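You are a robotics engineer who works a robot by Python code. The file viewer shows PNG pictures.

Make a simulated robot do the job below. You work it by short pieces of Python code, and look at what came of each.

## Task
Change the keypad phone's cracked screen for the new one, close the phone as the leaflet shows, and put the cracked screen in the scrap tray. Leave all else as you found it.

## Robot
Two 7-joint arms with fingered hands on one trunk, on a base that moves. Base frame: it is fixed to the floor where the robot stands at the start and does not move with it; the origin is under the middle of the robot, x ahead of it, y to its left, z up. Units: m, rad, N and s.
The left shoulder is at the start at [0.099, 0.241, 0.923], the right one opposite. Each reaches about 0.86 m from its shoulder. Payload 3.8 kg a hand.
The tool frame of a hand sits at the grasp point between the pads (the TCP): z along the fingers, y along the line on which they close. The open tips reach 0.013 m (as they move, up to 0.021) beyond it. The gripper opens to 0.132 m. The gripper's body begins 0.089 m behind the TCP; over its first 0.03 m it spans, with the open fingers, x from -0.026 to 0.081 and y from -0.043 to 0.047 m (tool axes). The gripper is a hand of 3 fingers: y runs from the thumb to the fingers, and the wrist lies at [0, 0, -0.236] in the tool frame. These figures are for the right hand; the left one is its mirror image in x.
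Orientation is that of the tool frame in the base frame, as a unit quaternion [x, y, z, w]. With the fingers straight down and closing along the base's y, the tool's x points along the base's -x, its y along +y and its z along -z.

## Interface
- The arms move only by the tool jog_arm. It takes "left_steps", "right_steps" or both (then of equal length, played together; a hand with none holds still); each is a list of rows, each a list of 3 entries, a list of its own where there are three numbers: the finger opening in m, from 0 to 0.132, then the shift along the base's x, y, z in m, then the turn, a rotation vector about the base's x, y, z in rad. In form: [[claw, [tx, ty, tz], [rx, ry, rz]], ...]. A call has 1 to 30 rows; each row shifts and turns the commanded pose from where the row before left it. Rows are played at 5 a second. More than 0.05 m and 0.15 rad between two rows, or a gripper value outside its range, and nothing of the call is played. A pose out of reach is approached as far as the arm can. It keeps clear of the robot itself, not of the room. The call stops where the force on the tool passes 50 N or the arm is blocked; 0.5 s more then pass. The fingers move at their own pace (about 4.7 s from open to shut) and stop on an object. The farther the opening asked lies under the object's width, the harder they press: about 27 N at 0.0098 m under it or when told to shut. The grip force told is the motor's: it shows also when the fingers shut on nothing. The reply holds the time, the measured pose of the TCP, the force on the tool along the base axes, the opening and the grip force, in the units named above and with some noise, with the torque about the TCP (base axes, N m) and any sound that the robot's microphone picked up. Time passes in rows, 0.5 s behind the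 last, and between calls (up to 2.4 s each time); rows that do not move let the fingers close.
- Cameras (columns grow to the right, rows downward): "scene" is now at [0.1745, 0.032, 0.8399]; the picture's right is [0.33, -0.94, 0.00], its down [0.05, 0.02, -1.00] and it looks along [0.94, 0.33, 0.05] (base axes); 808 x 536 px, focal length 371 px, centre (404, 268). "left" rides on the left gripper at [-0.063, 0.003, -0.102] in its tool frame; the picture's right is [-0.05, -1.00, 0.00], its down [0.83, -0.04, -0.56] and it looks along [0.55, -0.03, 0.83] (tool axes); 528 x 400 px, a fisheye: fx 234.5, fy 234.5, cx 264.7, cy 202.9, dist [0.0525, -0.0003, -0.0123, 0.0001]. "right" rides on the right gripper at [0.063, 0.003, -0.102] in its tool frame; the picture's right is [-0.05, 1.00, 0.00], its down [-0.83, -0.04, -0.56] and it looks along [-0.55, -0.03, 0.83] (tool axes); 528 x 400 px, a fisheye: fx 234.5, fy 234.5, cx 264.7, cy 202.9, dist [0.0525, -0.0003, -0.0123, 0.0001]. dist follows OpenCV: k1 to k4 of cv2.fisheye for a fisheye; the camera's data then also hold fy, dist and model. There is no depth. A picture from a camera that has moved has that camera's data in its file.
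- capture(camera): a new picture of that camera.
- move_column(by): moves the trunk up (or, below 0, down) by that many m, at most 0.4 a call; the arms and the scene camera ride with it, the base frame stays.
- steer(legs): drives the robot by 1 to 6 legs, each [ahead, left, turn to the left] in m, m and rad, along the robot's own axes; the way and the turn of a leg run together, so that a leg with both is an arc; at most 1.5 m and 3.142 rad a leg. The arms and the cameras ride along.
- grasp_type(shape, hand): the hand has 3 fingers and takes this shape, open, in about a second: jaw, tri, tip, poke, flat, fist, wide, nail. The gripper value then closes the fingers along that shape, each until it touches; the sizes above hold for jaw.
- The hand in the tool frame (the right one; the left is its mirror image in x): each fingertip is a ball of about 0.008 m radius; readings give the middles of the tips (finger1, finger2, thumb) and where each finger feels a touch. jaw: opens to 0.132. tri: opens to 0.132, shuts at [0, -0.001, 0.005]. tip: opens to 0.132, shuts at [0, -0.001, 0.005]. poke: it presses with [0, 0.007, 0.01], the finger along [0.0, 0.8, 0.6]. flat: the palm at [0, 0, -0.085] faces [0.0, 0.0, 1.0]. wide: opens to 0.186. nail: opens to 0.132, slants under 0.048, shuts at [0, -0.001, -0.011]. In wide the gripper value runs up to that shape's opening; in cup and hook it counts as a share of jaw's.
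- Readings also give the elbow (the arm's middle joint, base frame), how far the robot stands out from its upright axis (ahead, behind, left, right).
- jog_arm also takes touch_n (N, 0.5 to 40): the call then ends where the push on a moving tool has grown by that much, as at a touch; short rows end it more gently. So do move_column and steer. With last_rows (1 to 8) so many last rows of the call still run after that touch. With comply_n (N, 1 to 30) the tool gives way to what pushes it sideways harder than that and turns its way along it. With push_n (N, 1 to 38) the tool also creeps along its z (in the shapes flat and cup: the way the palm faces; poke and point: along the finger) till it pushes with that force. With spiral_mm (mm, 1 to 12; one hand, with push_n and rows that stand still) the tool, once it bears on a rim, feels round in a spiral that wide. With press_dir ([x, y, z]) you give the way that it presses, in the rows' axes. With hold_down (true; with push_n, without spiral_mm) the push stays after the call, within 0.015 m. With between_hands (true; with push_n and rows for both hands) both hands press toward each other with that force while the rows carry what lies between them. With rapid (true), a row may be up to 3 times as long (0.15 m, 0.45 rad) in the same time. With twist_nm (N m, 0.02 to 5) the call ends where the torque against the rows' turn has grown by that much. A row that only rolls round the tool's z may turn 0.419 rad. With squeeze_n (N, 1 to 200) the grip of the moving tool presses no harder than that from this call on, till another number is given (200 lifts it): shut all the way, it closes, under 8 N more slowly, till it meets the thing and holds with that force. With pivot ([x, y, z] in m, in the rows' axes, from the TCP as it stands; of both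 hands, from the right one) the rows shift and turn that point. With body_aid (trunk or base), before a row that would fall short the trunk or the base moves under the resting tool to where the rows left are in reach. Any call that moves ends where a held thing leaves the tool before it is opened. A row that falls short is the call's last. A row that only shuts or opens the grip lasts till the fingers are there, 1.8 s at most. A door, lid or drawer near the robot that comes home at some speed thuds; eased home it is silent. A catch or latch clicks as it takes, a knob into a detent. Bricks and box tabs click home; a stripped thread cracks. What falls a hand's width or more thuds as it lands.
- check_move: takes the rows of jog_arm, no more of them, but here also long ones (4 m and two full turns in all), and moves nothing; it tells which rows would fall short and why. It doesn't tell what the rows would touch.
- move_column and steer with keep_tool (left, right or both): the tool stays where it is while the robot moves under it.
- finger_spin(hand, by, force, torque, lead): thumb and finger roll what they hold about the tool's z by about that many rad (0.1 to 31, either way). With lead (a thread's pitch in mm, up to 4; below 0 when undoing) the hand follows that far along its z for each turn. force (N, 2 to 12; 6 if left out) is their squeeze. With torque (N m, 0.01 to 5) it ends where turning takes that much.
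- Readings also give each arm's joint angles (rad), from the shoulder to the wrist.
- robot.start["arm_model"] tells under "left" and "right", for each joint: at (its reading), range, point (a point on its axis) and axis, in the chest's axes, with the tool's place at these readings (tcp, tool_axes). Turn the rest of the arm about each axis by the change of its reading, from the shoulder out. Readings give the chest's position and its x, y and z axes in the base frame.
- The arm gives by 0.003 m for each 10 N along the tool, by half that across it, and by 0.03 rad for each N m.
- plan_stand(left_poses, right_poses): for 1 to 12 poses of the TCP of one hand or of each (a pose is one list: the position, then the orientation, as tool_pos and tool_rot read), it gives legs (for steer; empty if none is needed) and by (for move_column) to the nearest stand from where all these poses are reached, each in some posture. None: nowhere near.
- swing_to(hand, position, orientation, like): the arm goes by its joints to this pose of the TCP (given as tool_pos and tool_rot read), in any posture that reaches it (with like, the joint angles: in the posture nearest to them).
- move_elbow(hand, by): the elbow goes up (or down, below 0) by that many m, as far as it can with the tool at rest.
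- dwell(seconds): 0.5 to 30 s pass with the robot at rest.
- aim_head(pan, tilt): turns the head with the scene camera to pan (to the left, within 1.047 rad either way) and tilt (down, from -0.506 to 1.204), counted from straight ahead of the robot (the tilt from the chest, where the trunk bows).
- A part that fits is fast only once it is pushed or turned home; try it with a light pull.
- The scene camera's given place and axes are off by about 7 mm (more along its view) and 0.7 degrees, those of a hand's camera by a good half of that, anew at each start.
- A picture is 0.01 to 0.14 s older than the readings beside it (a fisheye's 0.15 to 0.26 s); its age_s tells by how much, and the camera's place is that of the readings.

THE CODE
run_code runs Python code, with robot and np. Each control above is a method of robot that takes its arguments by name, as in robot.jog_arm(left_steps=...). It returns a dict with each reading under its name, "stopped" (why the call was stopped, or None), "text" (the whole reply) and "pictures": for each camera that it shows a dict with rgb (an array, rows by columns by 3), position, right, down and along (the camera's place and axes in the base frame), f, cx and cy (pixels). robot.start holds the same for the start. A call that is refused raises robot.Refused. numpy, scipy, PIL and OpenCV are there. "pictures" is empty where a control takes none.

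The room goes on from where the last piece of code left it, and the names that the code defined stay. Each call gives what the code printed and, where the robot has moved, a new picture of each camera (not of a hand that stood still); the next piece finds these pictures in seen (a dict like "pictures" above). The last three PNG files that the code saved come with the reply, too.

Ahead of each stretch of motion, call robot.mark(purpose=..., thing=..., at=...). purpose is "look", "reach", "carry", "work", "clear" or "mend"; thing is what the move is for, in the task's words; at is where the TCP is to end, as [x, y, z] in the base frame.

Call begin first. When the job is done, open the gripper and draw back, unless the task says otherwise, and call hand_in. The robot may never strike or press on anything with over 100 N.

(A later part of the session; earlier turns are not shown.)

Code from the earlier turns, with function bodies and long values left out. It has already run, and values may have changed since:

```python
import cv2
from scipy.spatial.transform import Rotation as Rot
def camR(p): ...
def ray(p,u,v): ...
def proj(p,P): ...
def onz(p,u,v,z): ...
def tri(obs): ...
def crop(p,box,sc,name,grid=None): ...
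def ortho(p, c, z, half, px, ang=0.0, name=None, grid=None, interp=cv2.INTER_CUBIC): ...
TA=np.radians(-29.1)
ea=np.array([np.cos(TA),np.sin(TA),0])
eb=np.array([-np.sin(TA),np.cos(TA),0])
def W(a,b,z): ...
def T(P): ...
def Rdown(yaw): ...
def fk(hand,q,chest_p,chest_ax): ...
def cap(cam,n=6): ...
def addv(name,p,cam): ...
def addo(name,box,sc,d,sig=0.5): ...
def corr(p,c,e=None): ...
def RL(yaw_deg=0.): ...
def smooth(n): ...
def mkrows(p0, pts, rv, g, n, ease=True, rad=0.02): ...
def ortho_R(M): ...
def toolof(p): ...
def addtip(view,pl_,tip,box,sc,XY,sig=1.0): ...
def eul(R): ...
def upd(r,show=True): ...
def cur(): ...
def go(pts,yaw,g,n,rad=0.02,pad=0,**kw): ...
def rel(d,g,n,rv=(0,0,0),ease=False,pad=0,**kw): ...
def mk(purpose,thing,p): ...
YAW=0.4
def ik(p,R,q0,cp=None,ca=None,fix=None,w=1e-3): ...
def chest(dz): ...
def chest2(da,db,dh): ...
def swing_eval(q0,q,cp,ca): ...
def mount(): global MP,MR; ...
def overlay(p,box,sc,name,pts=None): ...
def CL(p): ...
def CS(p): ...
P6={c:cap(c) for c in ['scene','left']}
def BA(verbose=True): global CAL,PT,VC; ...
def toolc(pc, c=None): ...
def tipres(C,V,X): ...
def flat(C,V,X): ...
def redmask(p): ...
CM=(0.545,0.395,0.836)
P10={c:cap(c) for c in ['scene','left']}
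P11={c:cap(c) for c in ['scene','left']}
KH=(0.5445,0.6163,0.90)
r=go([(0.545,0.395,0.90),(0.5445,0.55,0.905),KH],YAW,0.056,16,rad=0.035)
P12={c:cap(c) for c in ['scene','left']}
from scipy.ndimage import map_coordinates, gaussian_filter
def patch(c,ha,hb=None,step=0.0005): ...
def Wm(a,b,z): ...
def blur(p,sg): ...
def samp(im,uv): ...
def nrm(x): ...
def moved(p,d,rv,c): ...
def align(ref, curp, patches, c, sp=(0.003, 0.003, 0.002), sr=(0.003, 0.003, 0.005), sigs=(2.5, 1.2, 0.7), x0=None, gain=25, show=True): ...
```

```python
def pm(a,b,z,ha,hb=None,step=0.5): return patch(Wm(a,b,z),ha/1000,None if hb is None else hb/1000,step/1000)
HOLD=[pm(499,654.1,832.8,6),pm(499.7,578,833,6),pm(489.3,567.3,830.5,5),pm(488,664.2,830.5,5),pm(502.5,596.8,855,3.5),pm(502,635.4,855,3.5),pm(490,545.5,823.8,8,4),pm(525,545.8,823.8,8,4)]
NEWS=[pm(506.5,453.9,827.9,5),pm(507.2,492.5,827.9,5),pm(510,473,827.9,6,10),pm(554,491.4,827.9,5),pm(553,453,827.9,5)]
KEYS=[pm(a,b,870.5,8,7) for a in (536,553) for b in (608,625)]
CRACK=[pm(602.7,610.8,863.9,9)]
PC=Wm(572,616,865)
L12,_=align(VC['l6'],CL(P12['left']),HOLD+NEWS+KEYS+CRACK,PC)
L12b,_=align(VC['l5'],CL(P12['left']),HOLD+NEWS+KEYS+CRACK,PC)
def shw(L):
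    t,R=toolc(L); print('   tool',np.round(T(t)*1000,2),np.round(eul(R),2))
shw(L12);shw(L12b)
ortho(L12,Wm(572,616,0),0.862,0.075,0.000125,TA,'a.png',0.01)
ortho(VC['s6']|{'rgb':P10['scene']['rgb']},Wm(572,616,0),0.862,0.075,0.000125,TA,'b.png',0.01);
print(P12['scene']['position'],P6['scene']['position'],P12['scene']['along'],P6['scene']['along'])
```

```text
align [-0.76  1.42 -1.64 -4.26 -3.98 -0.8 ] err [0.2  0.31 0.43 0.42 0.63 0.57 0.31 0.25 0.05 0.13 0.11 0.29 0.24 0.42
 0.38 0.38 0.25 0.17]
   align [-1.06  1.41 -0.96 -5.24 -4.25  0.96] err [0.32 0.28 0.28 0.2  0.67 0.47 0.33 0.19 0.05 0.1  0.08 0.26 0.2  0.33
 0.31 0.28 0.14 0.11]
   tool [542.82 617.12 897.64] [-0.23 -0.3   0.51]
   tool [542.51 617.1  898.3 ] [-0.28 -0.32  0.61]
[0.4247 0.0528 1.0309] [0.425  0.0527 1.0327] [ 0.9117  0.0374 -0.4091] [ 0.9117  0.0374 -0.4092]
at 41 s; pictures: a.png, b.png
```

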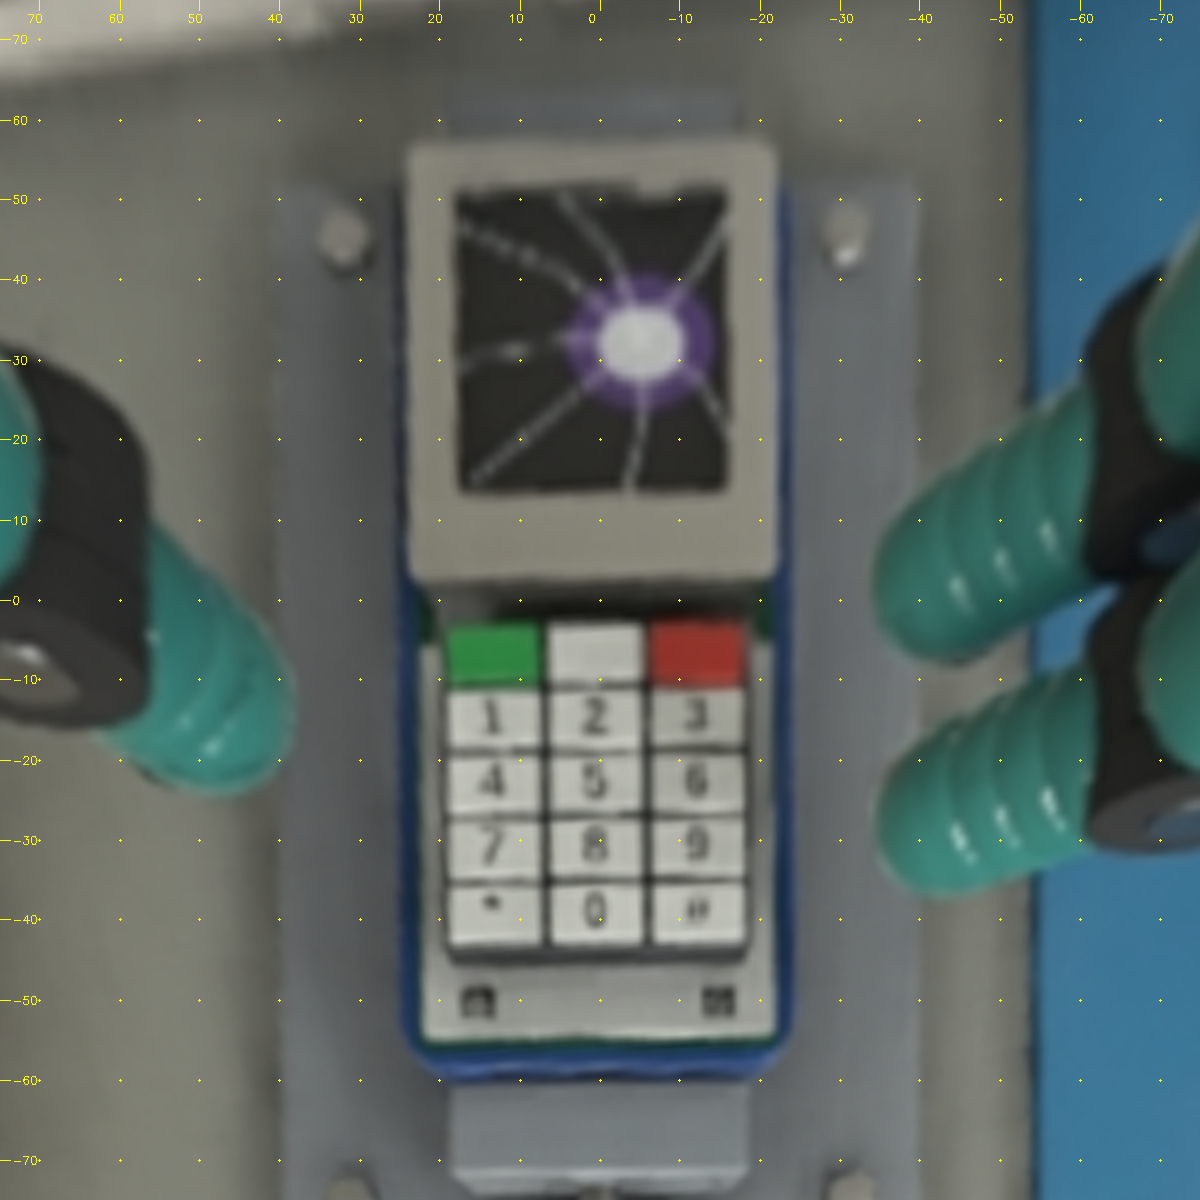

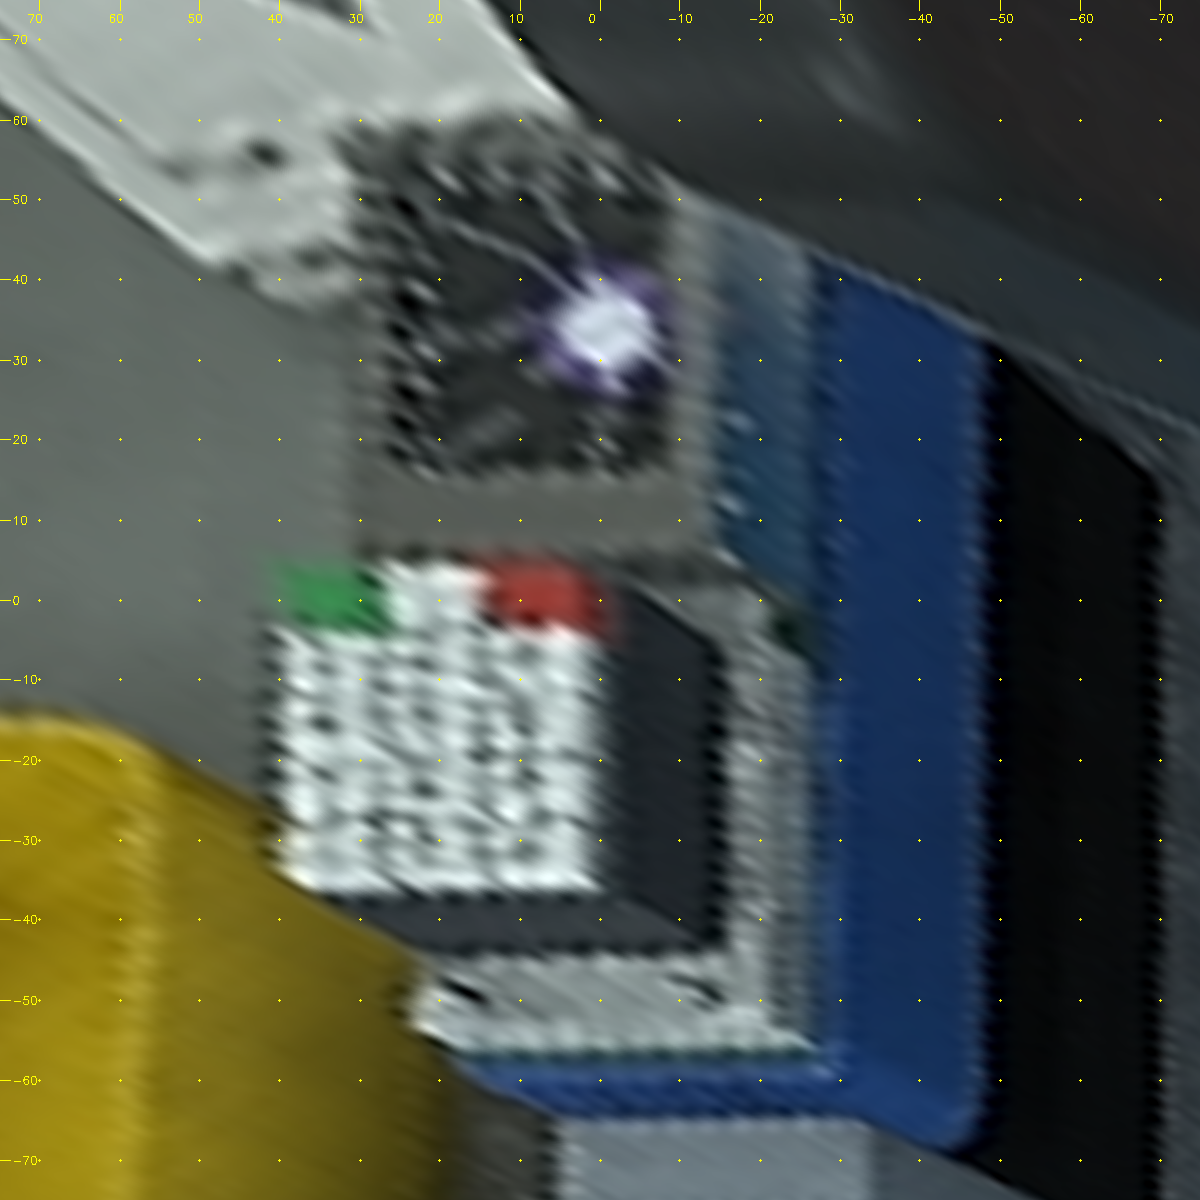

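```python
def gov(L,pts,yaw,g,n,rad=0.02,pad=0,tilt=(0,0),**kw):
    t,R=toolc(L)
    rv=(Rot.from_rotvec(W(*np.radians(tilt),0))*RL(yaw)*Rot.from_matrix(R).inv()).as_rotvec() if yaw is not None else np.zeros(3)
    rows=mkrows(t,[W(*p) for p in pts],rv,g,n,rad=rad)+[[g,[0,0,0],[0,0,0]]]*pad
    return upd(robot.jog_arm(left_steps=rows,**kw))
KG=(0.5435,0.6163,0.8748)
mk("reach","keypad",KG)
r=gov(L12b,[KG],0.5,0.044,6,pad=1)
P13={c:cap(c) for c in ['scene','left']}; r13=r
L13,_=align(VC['l6'],CL(P13['left']),HOLD+NEWS+KEYS+CRACK,PC); shw(L13)
crop(P13['scene'],(150,220,300,320),10,'a.png',10)
overlay(L13,(170,40,370,310),5,'b.png')
print(P13['scene']['position'])
```

```text
time_s: 43.0 | left_finger_gap: 0.0447 | left_gripper_force: 0.0 | left_fingertips: [[-0.0125, 0.0304, 0.0055], [0.0117, 0.03, 0.005], [-0.0005, -0.0311, 0.0037]] | left_joint angles: [1.522, 1.733, -1.567, 1.997, -1.484, 1.152, 2.157]
  stopped: None tool(cam) [545.8 615.6 875.2] read [543.9 614.5 876.4] rot [-0.01 -0.05  0.45] F [-0.3 -0.5 -0.2] Tq [-0.03  0.01 -0.01] elbow [0.299 0.742 1.231]
   align [-1.71  0.4  -0.32 -2.84 -4.01  1.71] err [0.26 0.32 0.34 0.41 0.77 0.57 0.13 0.19 0.07 0.14 0.1  0.26 0.23 0.33
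 0.32 0.26 0.23 0.16]
   tool [544.06 616.03 874.74] [-0.17 -0.28  0.55]
[0.4247 0.0527 1.0309]
at 43 s; pictures: scene, left, a.png, b.png
```

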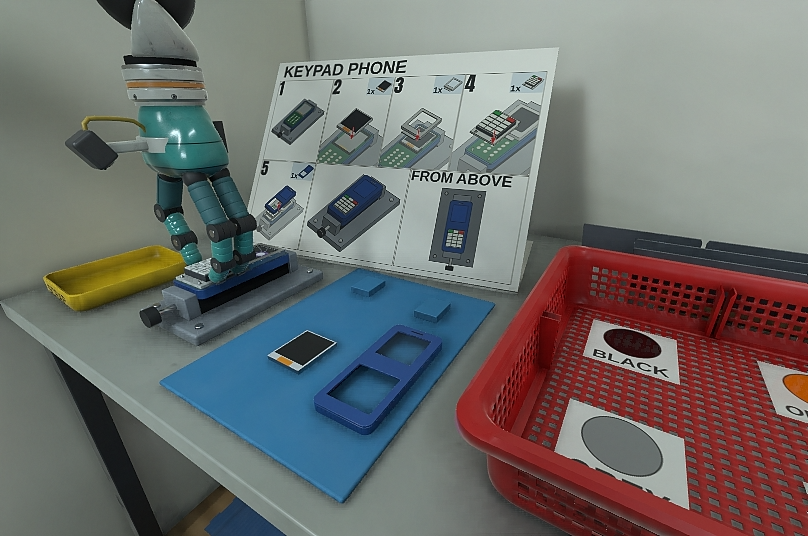

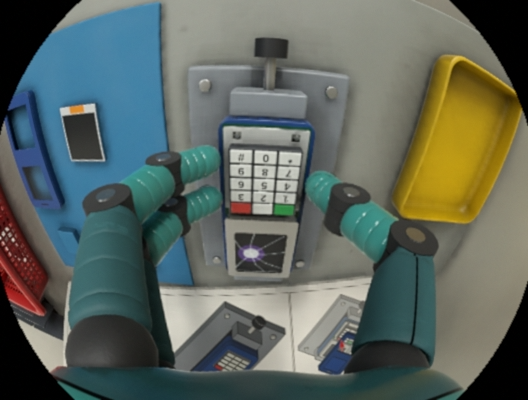

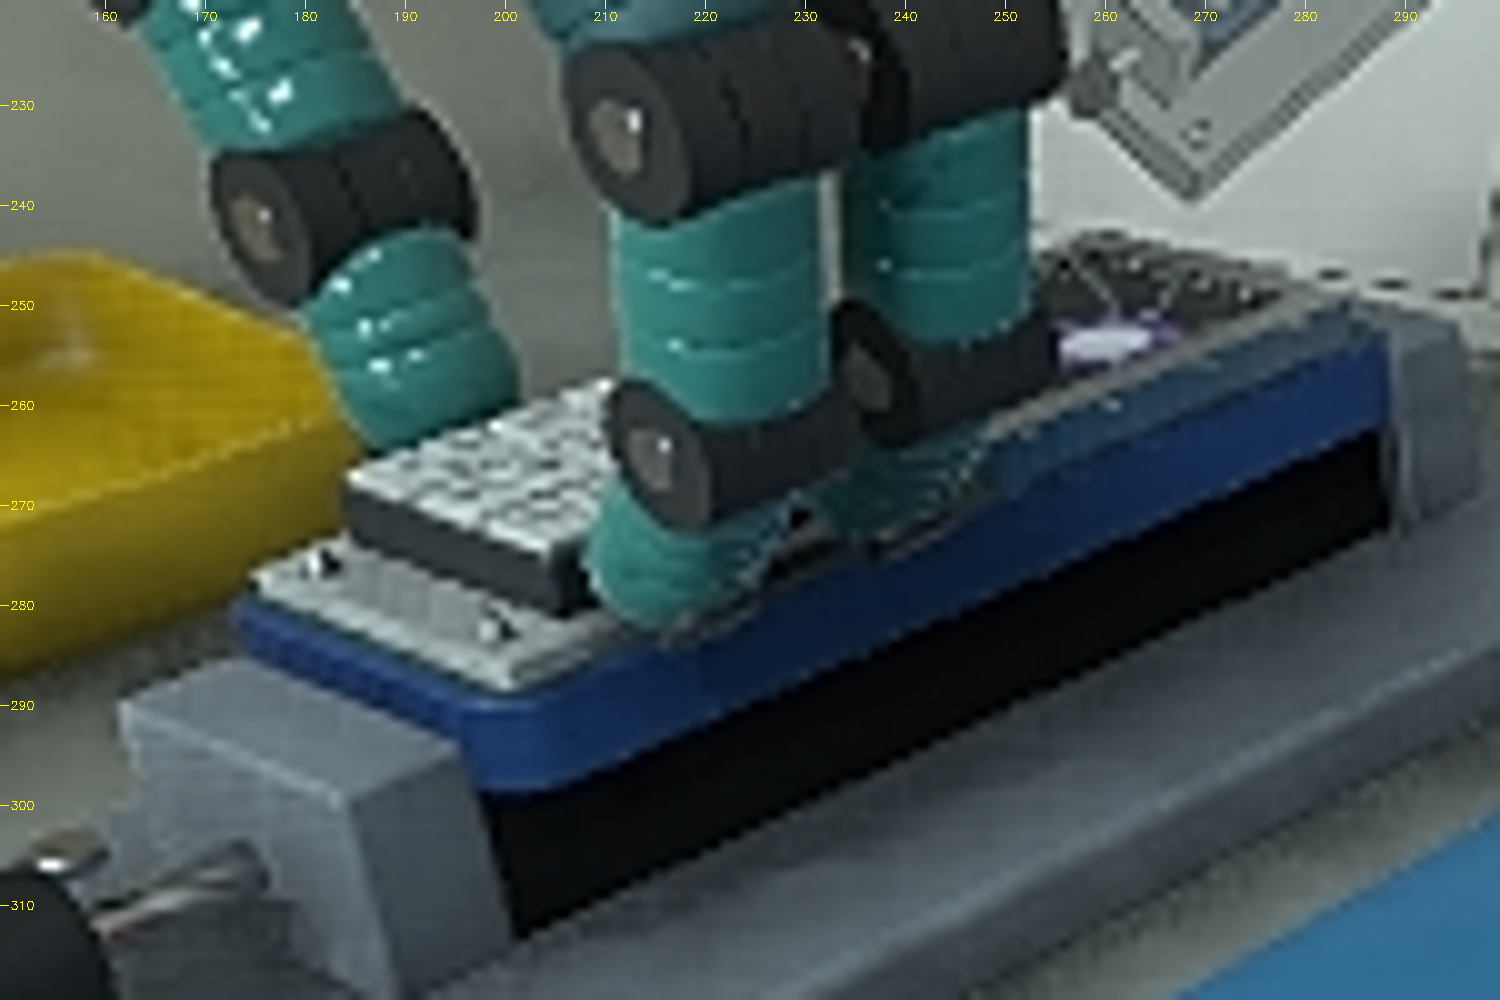

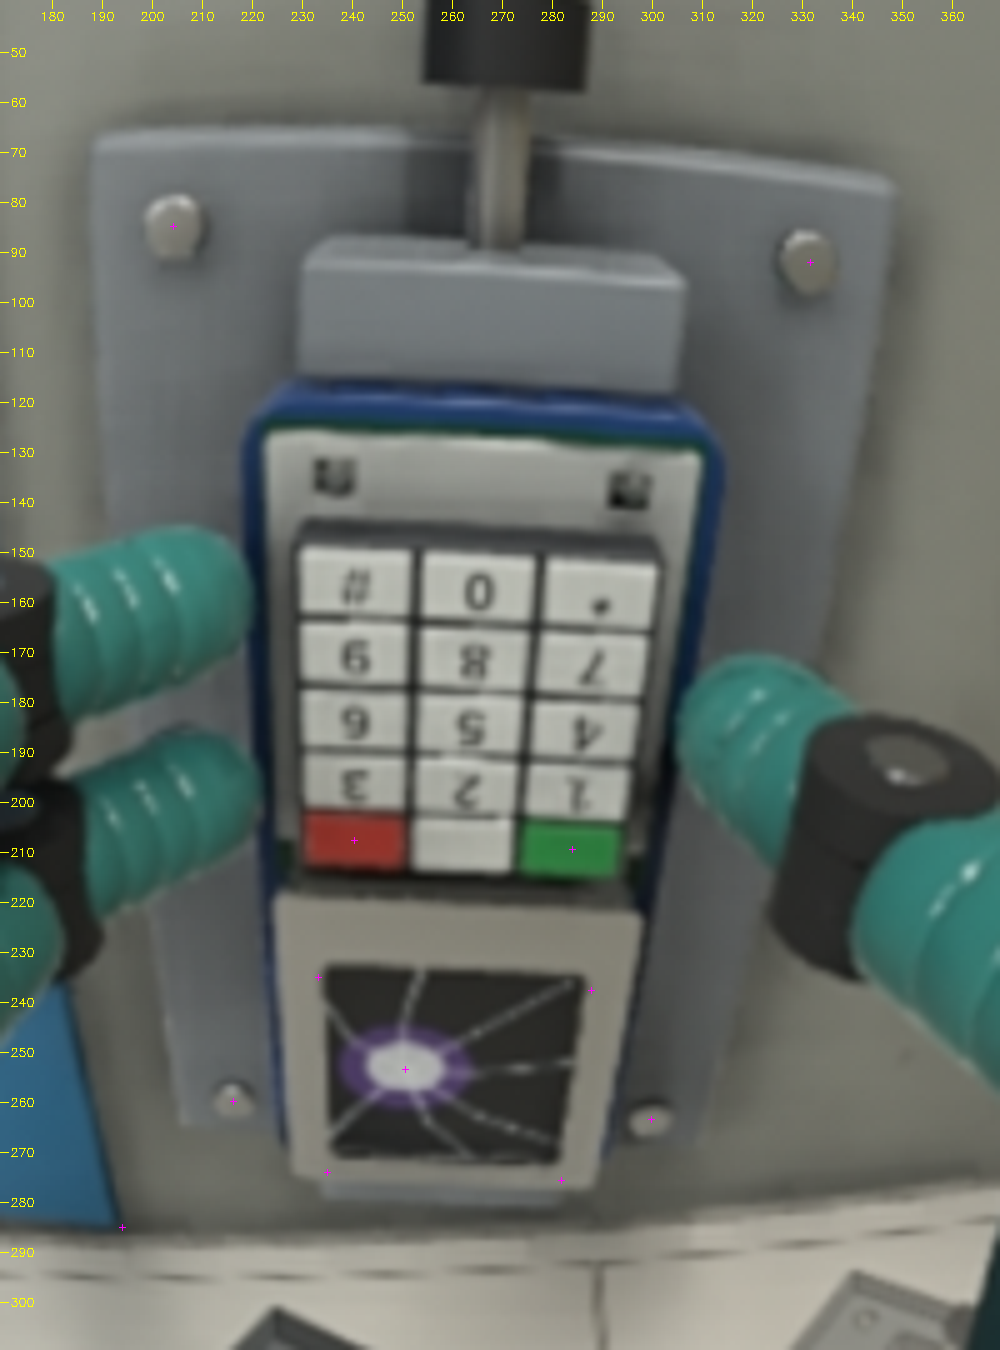

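```python
mk("reach","keypad",KG)
r=rel((0,0,0),0.026,1,pad=5,squeeze_n=9)
P14={c:cap(c) for c in ['scene','left']}; r14=r
L14,_=align(L13,L13|{'rgb':P14['left']['rgb']},HOLD+NEWS+CRACK,PC); shw(L14)
K14,_=align(L13,L13|{'rgb':P14['left']['rgb']},KEYS,Wm(545,616.5,870.5),sr=(.02,.02,.02))
crop(P14['scene'],(150,220,300,320),10,'a.png',10)
overlay(L14,(170,40,370,310),5,'b.png')
```

```text
time_s: 45.2 | left_mean force: [0.0, -0.08, 0.22] | left_finger_gap: 0.0349 | left_gripper_force: 9.0 | left_fingertips: [[-0.0118, 0.0239, 0.005], [0.0124, 0.024, 0.0046], [-0.0001, -0.0247, 0.0033]] | left_touch: [[-0.0118, 0.0177, 0.005], [0.0123, 0.0182, 0.0045], [0.0008, -0.0189, 0.0029]] | left_joint angles: [1.522, 1.733, -1.567, 1.997, -1.484, 1.152, 2.157]
  stopped: None tool(cam) [545.8 615.6 875.2] read [543.9 614.5 876.4] rot [-0.01 -0.06  0.45] F [-0.   0.1 -0.3] Tq [-0.04 -0.02  0.  ] elbow [0.299 0.742 1.231]
   align [ 0.13  0.25 -0.69 -0.59 -0.8  -0.11] err [0.22 0.2  0.2  0.09 0.15 0.06 0.11 0.19 0.05 0.03 0.03 0.11 0.1  0.06]
   tool [544.18 616.29 874.02] [-0.21 -0.33  0.54]
   align [ 0.2   0.09 -0.82  0.71  3.4   0.61] err [0.29 0.24 0.21 0.13]
at 45 s; pictures: scene, left, a.png, b.png
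```

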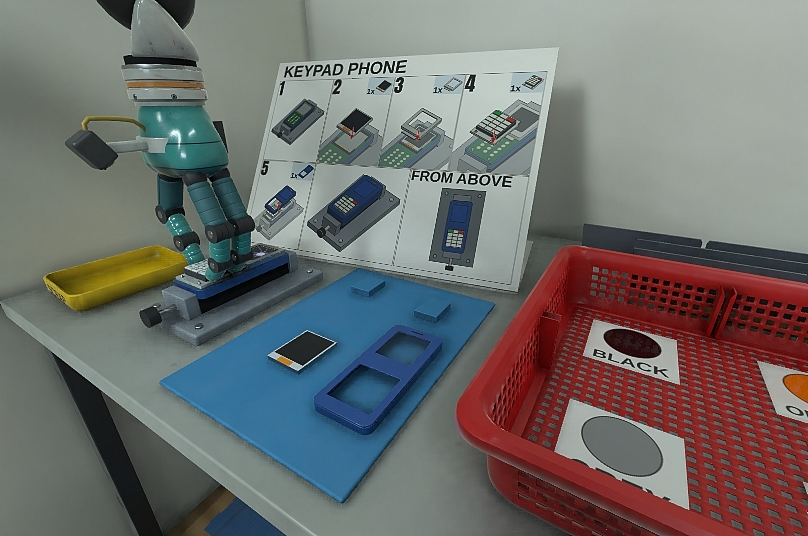

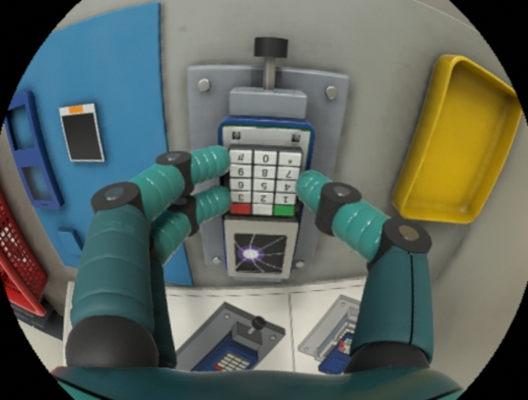

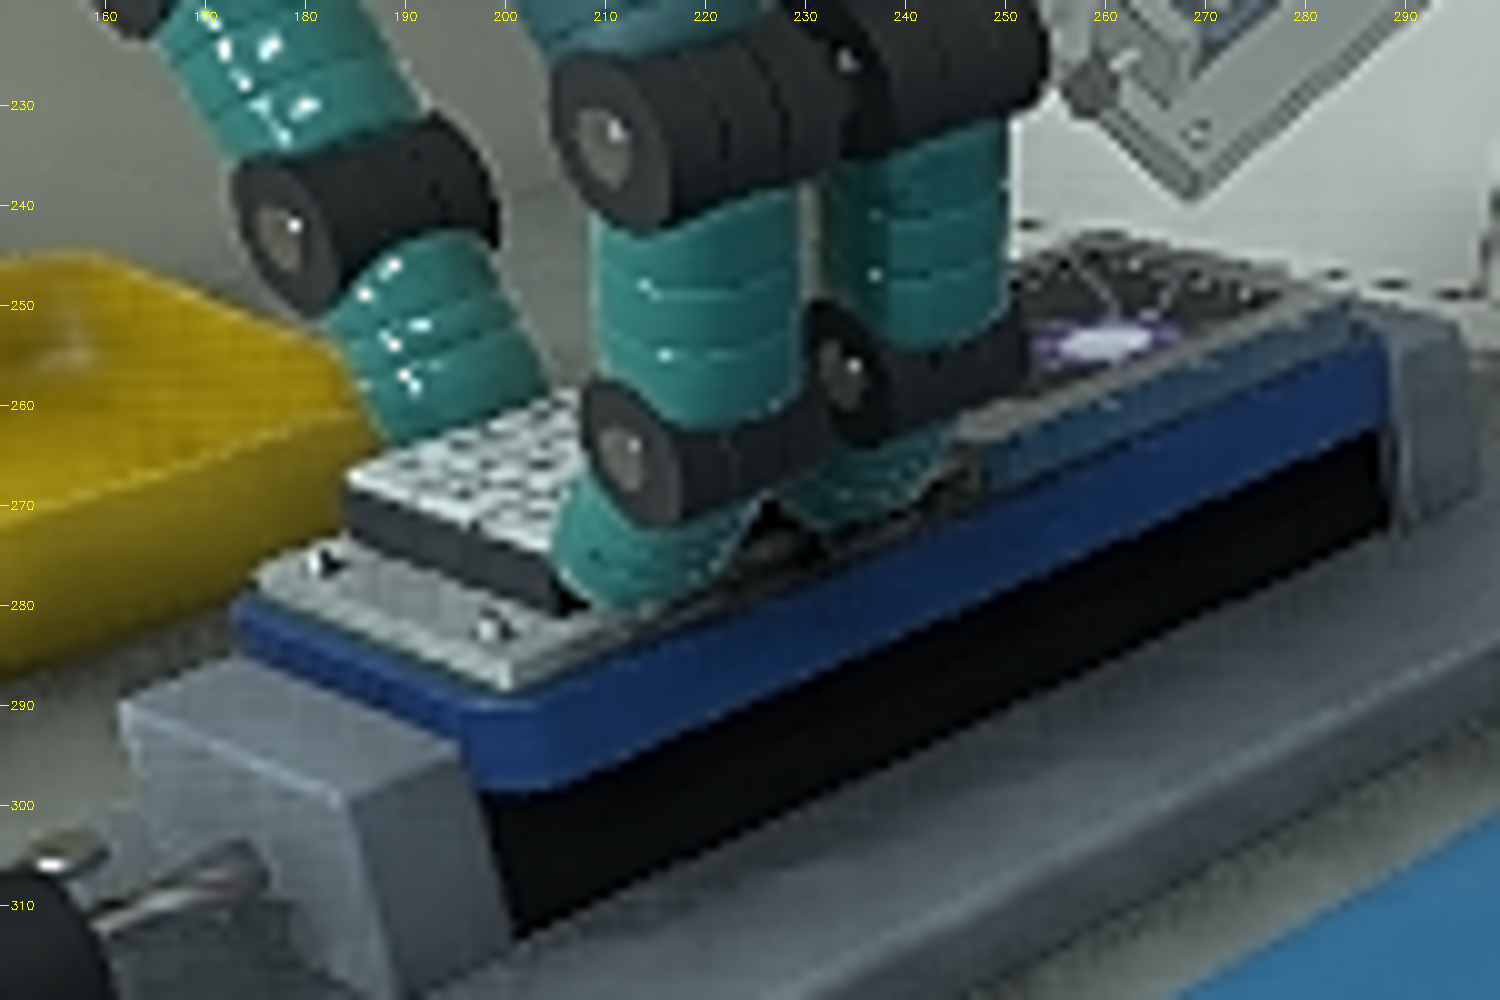

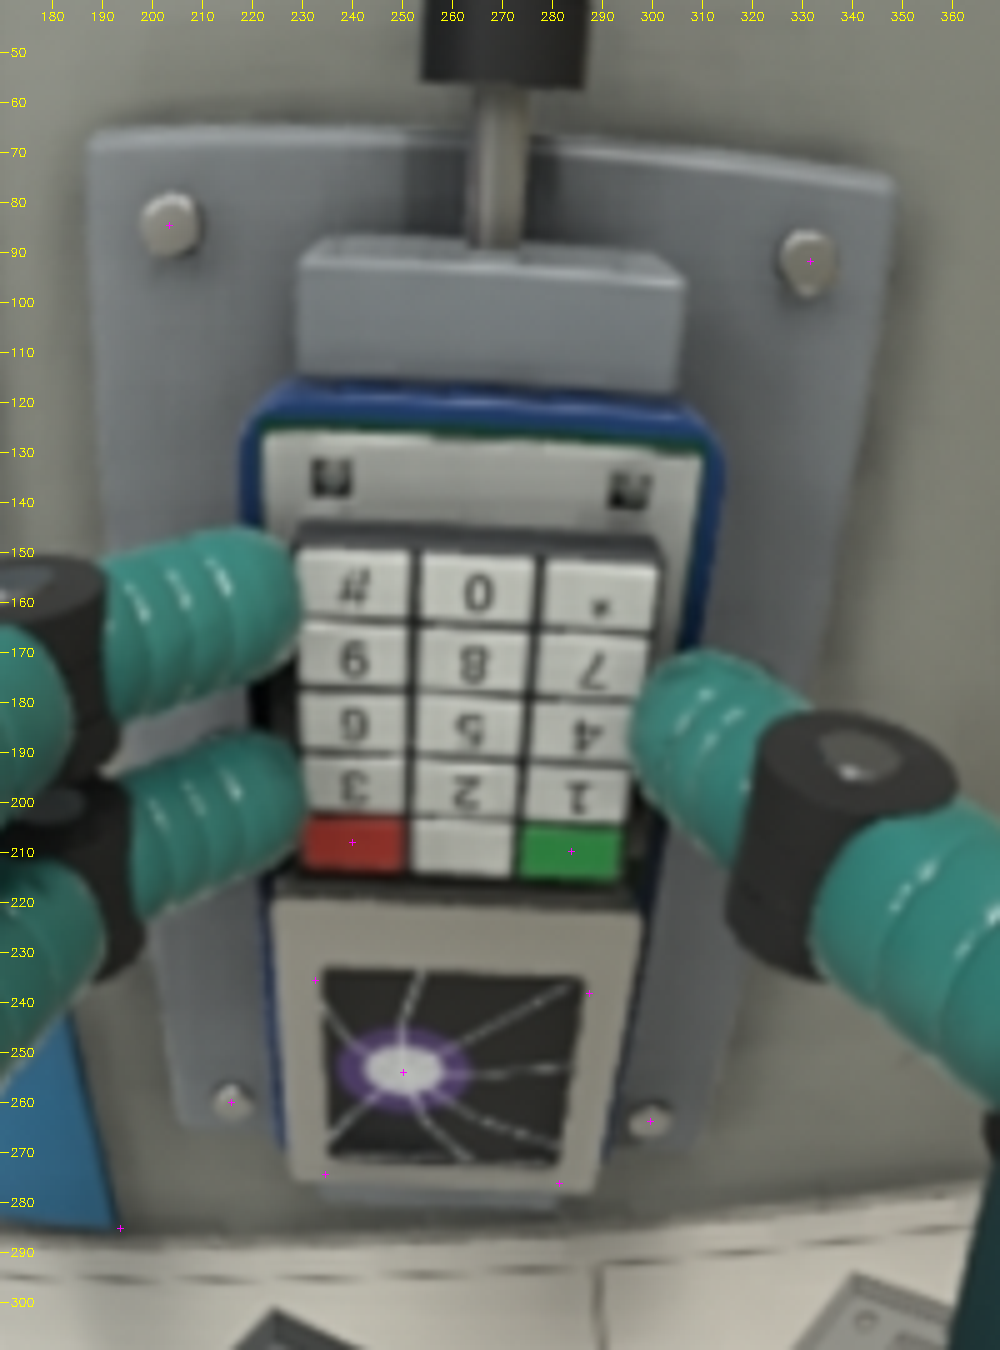

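```python
mk("work","keypad",(KG[0],KG[1],KG[2]+0.007))
r=rel((0,0,0.007),0.026,5,pad=2)
P15={c:cap(c) for c in ['scene','left']}; r15=r
L15,_=align(L14,CL(P15['left']),HOLD+NEWS+CRACK,PC); shw(L15)
K15,_=align(L14,L14|{'rgb':P15['left']['rgb']},KEYS,Wm(545,616.5,870.5),sr=(.02,.02,.02))
crop(P15['scene'],(150,220,300,320),10,'a.png',10)
crop(L15,(170,40,370,310),5,'b.png')
```

```text
time_s: 46.7 | left_mean force: [-0.15, -0.01, 0.11] | left_finger_gap: 0.0349 | left_gripper_force: 9.4 | left_fingertips: [[-0.0118, 0.0239, 0.005], [0.0124, 0.024, 0.0046], [-0.0001, -0.0247, 0.0033]] | left_touch: [[-0.011, 0.0181, 0.0052], [0.0118, 0.0182, 0.0048], [0.0004, -0.0192, 0.0034]] | left_joint angles: [1.531, 1.742, -1.557, 2.002, -1.473, 1.169, 2.154]
  stopped: None tool(cam) [544.7 616.3 883. ] read [545.3 615.7 882.7] rot [0.11 0.08 0.58] F [ 0.4 -0.3  0.2] Tq [ 0.    0.01 -0.01] elbow [0.3   0.739 1.232]
   align [-0.57 -0.12 -2.19 -5.46 -6.23 -1.16] err [0.34 0.19 0.21 0.17 0.24 0.11 0.16 0.27 0.05 0.05 0.03 0.15 0.15 0.08]
   tool [544.02 616.34 880.66] [-0.21 -0.27  0.52]
   align [ 0.01 -0.   -0.01  0.29 -0.21  0.1 ] err [0.02 0.02 0.02 0.02]
at 47 s; pictures: scene, left, a.png, b.png
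```

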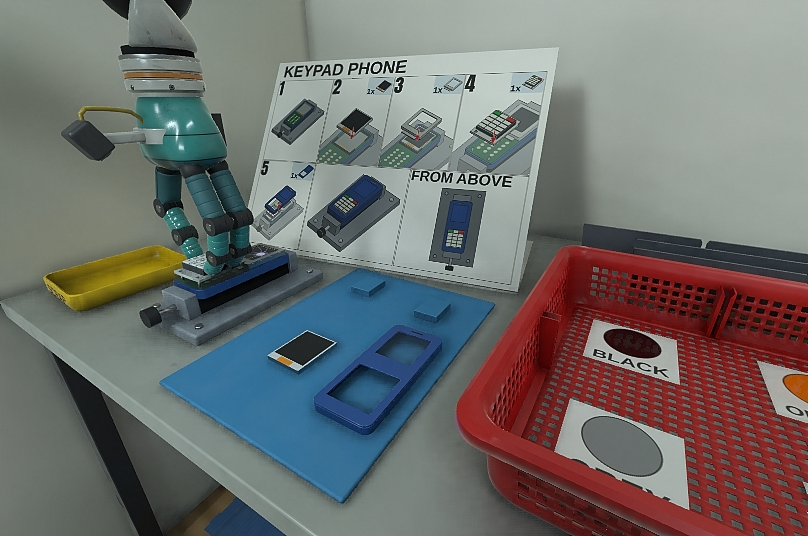

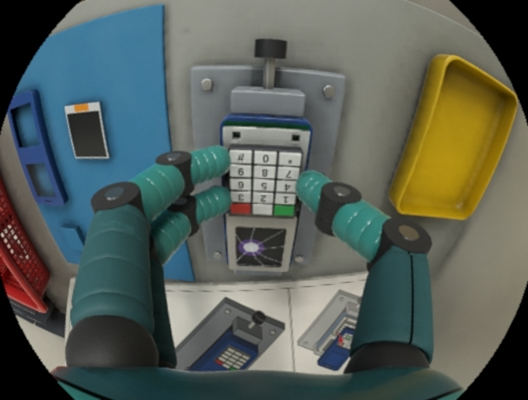

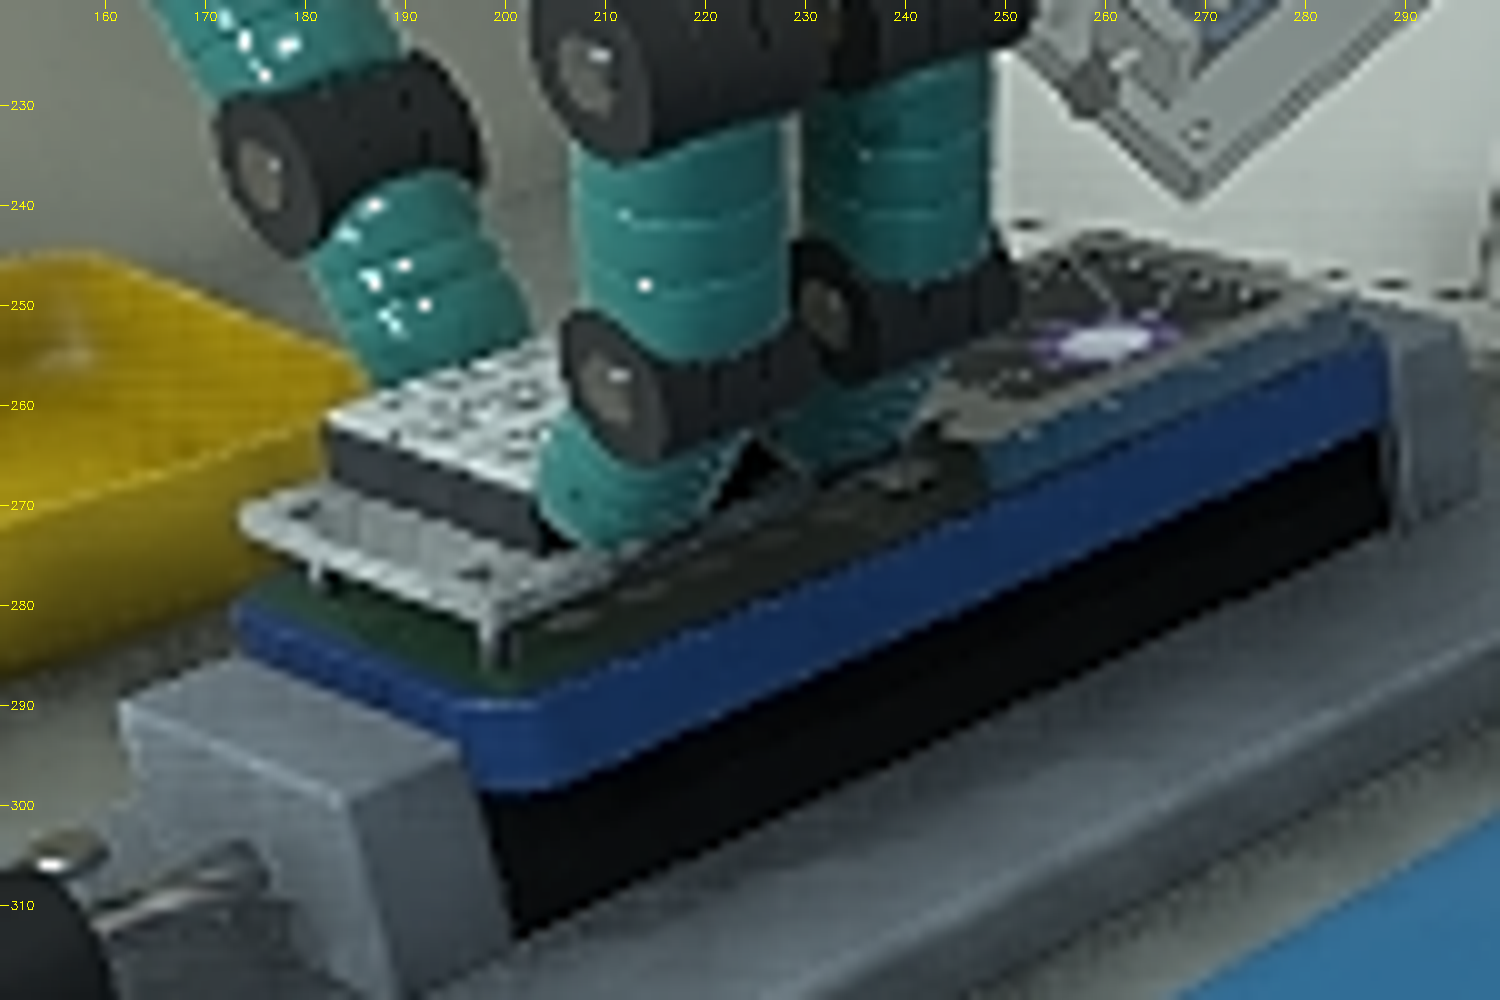

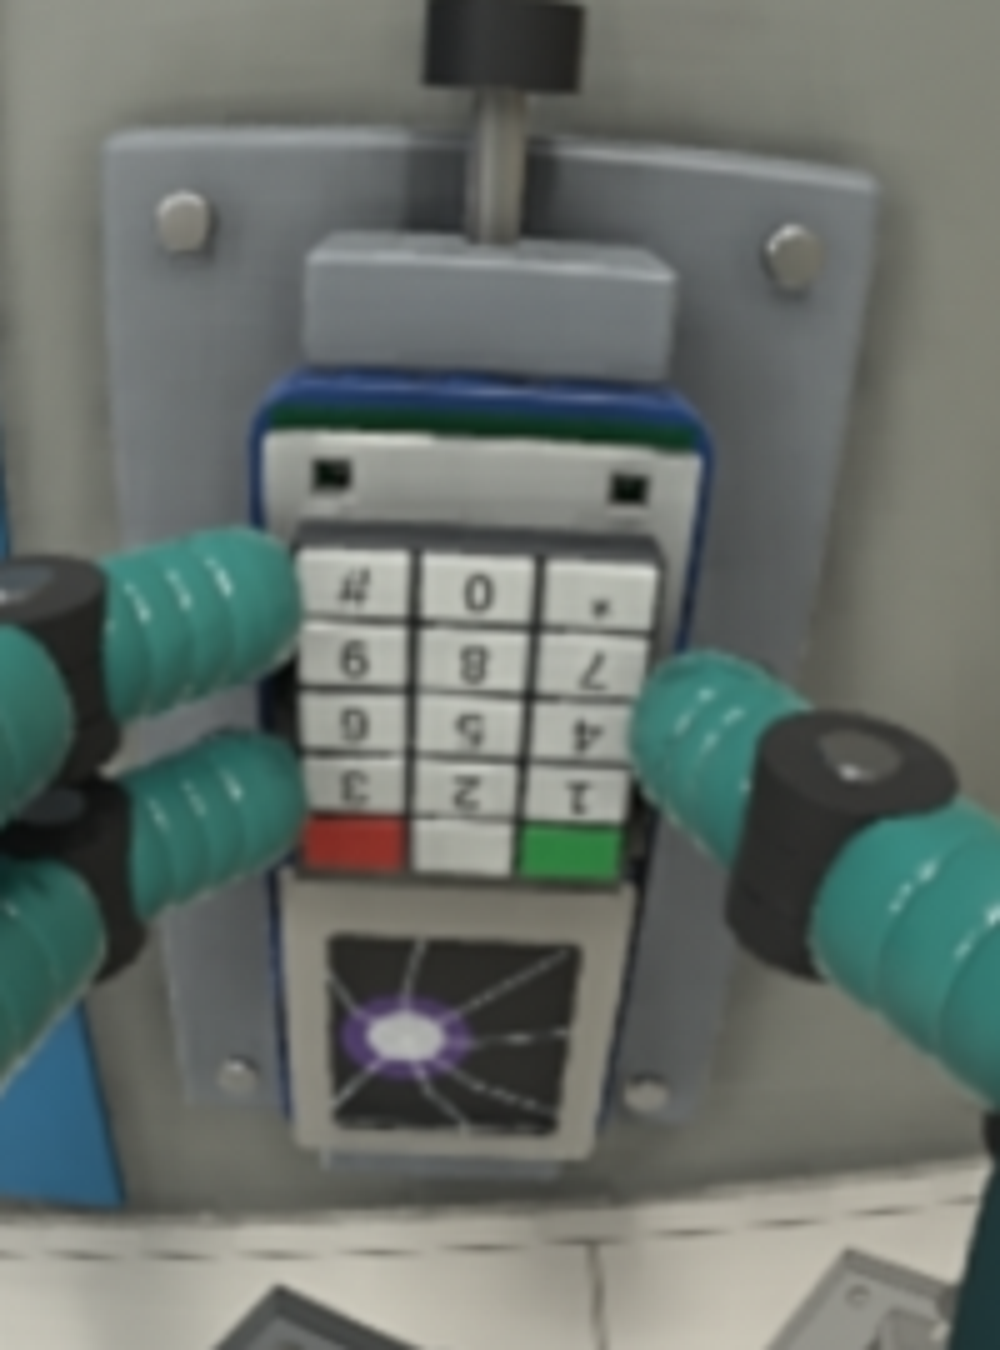

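```python
CMD={'p':np.array([544.1,616.3,881.0]),'rot':np.array([-0.2,-0.28,0.53])}
def mv(pts,g,n,rad=20,pad=0,drot=(0,0,0),ease=True,**kw):
    # waypoints in mm (table axes), from the tracked commanded pose
    rows=mkrows(Wm(*CMD['p']),[Wm(*p) for p in pts],W(*np.radians(drot)),g,n,rad=rad/1000,ease=ease)+[[g,[0,0,0],[0,0,0]]]*pad
    r=upd(robot.jog_arm(left_steps=rows,**kw))
    CMD['p']=np.array(pts[-1],float); CMD['rot']=CMD['rot']+np.array(drot)
    if r['stopped'] or 'out of reach' in r['text']: print('  !! ended early, tracked pose needs resetting')
    return r
def mkm(purpose,thing,p): mk(purpose,thing,np.array(p)/1000)
def snap(n=6): return {c:cap(c,n) for c in ['scene','left']}
KR=(659,497.3,845.3)
mkm("carry","keypad",KR)
r=mv([(544.1,616.3,897),(659,497.3,890),(659,497.3,848)],0.026,18,rad=28,pad=2)
P16=snap()
crop(P16['scene'],(320,240,420,315),12,'a.png',10)
overlay(CL(P16['left']),(170,40,370,310),5,'b.png')
```

```text
time_s: 50.8 | left_mean force: [0.08, -0.16, 0.06] | left_finger_gap: 0.0349 | left_gripper_force: 9.3 | left_fingertips: [[-0.0118, 0.0239, 0.005], [0.0124, 0.024, 0.0046], [-0.0001, -0.0247, 0.0033]] | left_touch: [[-0.0118, 0.0186, 0.0051], [0.0116, 0.0177, 0.0045], [0.0003, -0.0192, 0.0041]] | left_joint angles: [1.602, 1.232, -1.552, 1.648, -1.497, 1.225, 2.327]
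  stopped: None tool(cam) [660.4 496.2 849.5] read [660.1 496.5 849.5] rot [0.07 0.12 0.4 ] F [ 0.6 -0.2  0.5] Tq [ 0.02  0.01 -0.03] elbow [0.434 0.664 1.186]
at 51 s; pictures: scene, left, a.png, b.png
```

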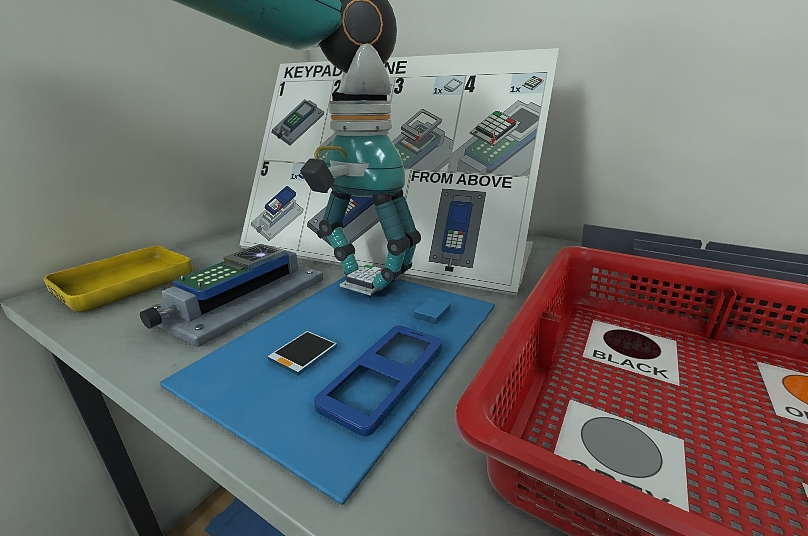

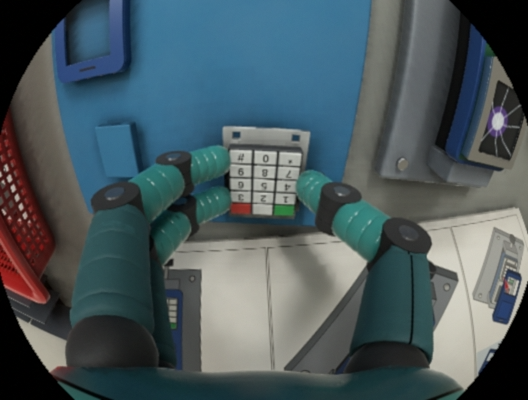

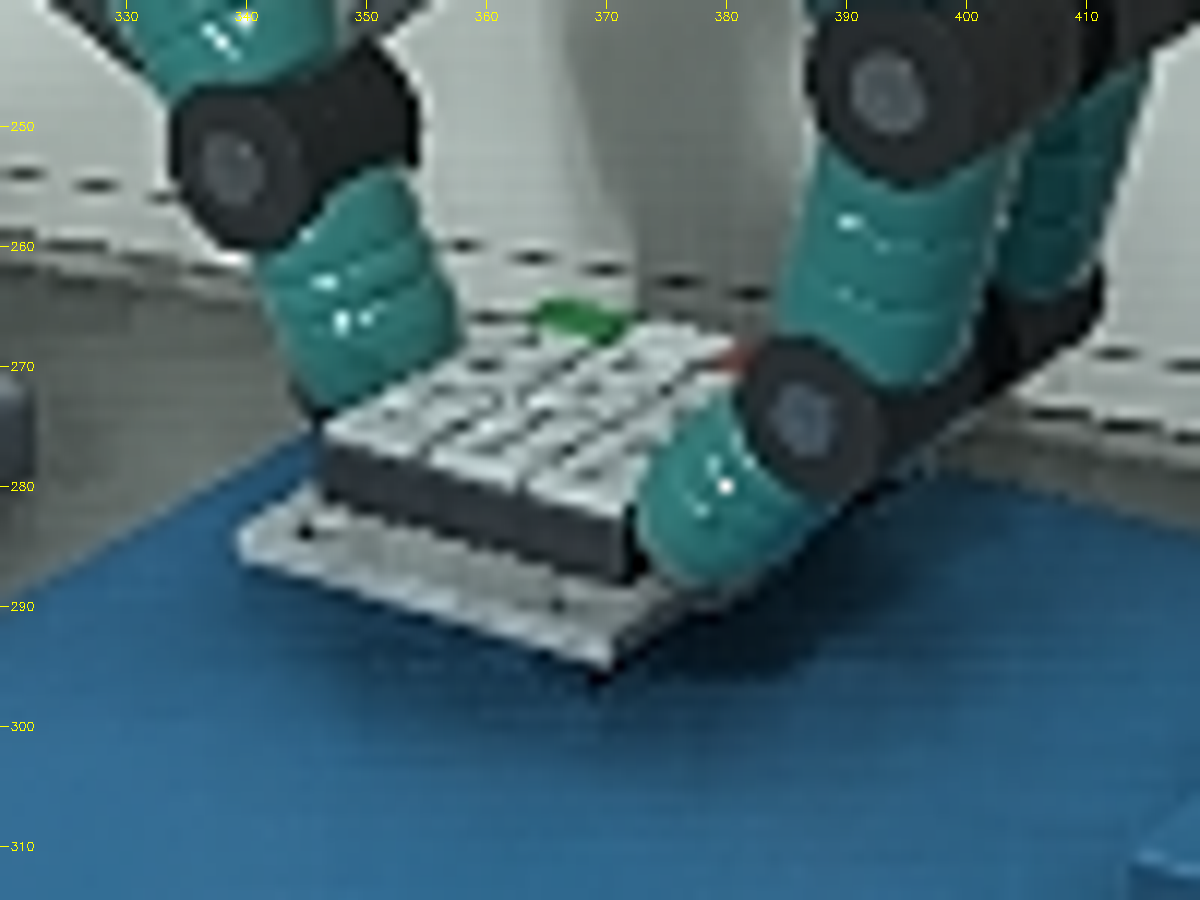

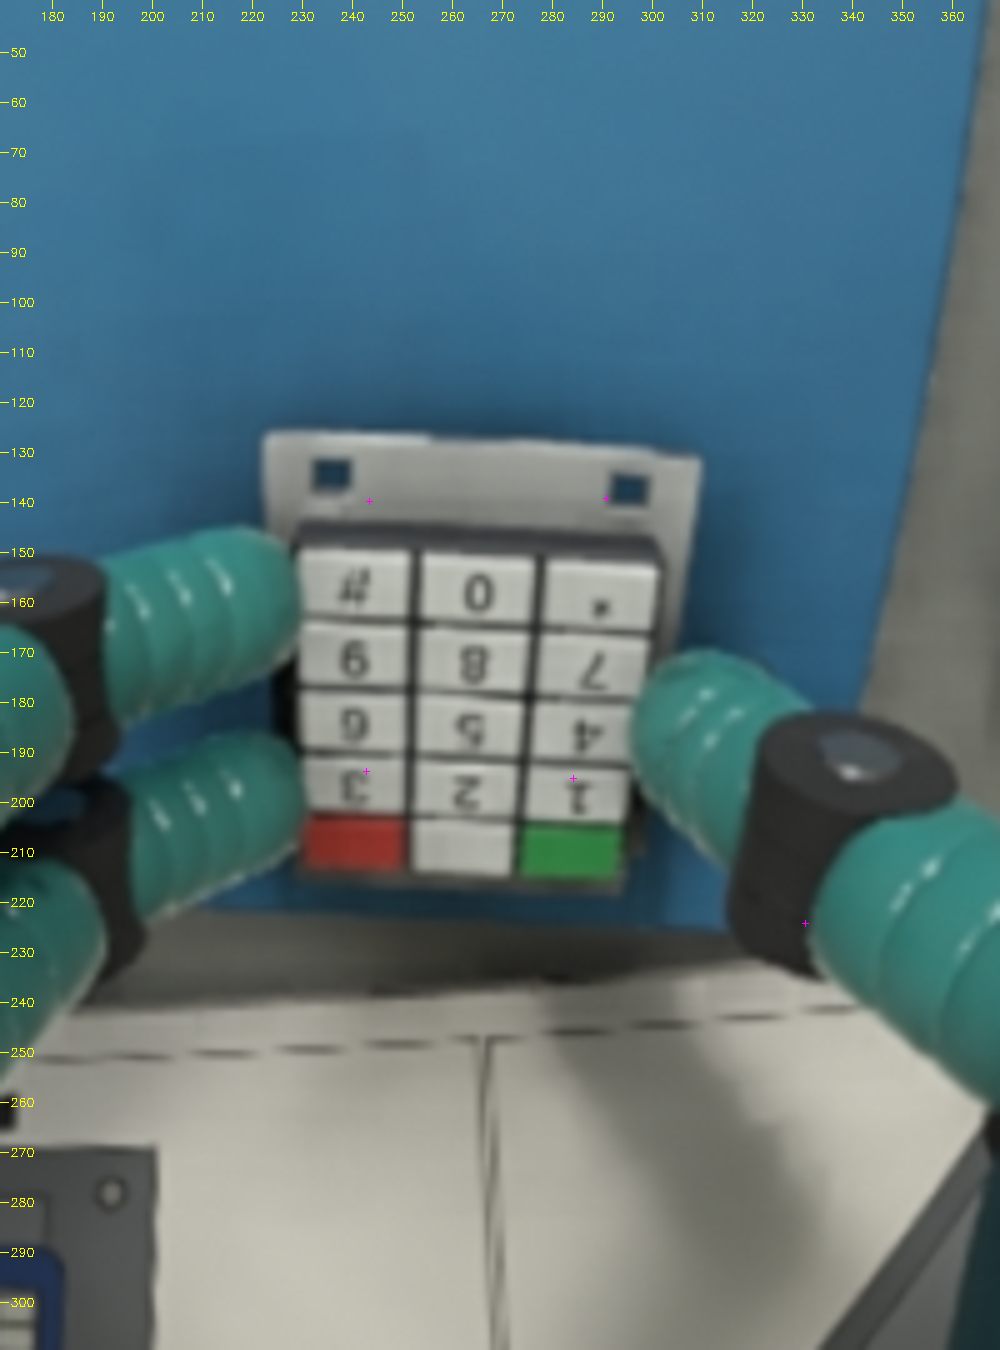

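```python
r=mv([(659,497.3,844.8)],0.026,4,pad=3)
P17=snap()
K17,_=align(L14,L14|{'rgb':P17['left']['rgb']},KEYS,Wm(545,616.5,870.5),sr=(.02,.02,.02))
crop(P17['scene'],(150,220,300,320),10,'a.png',10)
crop(P17['left'],(430,20,528,190),8,'b.png',10)
```

```text
time_s: 52.3 | left_mean force: [-0.1, -0.29, 1.06] | left_finger_gap: 0.035 | left_gripper_force: 8.9 | left_fingertips: [[-0.0118, 0.0239, 0.005], [0.0124, 0.024, 0.0046], [-0.0001, -0.0247, 0.0033]] | left_touch: [[-0.0124, 0.0179, 0.0047], [0.0122, 0.0181, 0.0053], [-0.0006, -0.0196, 0.0042]] | left_joint angles: [1.599, 1.229, -1.552, 1.644, -1.501, 1.222, 2.327]
  stopped: None tool(cam) [660.  496.1 848.4] read [659.8 496.9 846.6] rot [0.08 0.14 0.41] F [0.6 0.2 1. ] Tq [ 0.   -0.01  0.  ] elbow [0.434 0.665 1.183]
   align [ 0.04 -0.03 -0.33 -1.96  3.66 -0.74] err [0.17 0.14 0.13 0.11]
at 52 s; pictures: scene, a.png, b.png
```

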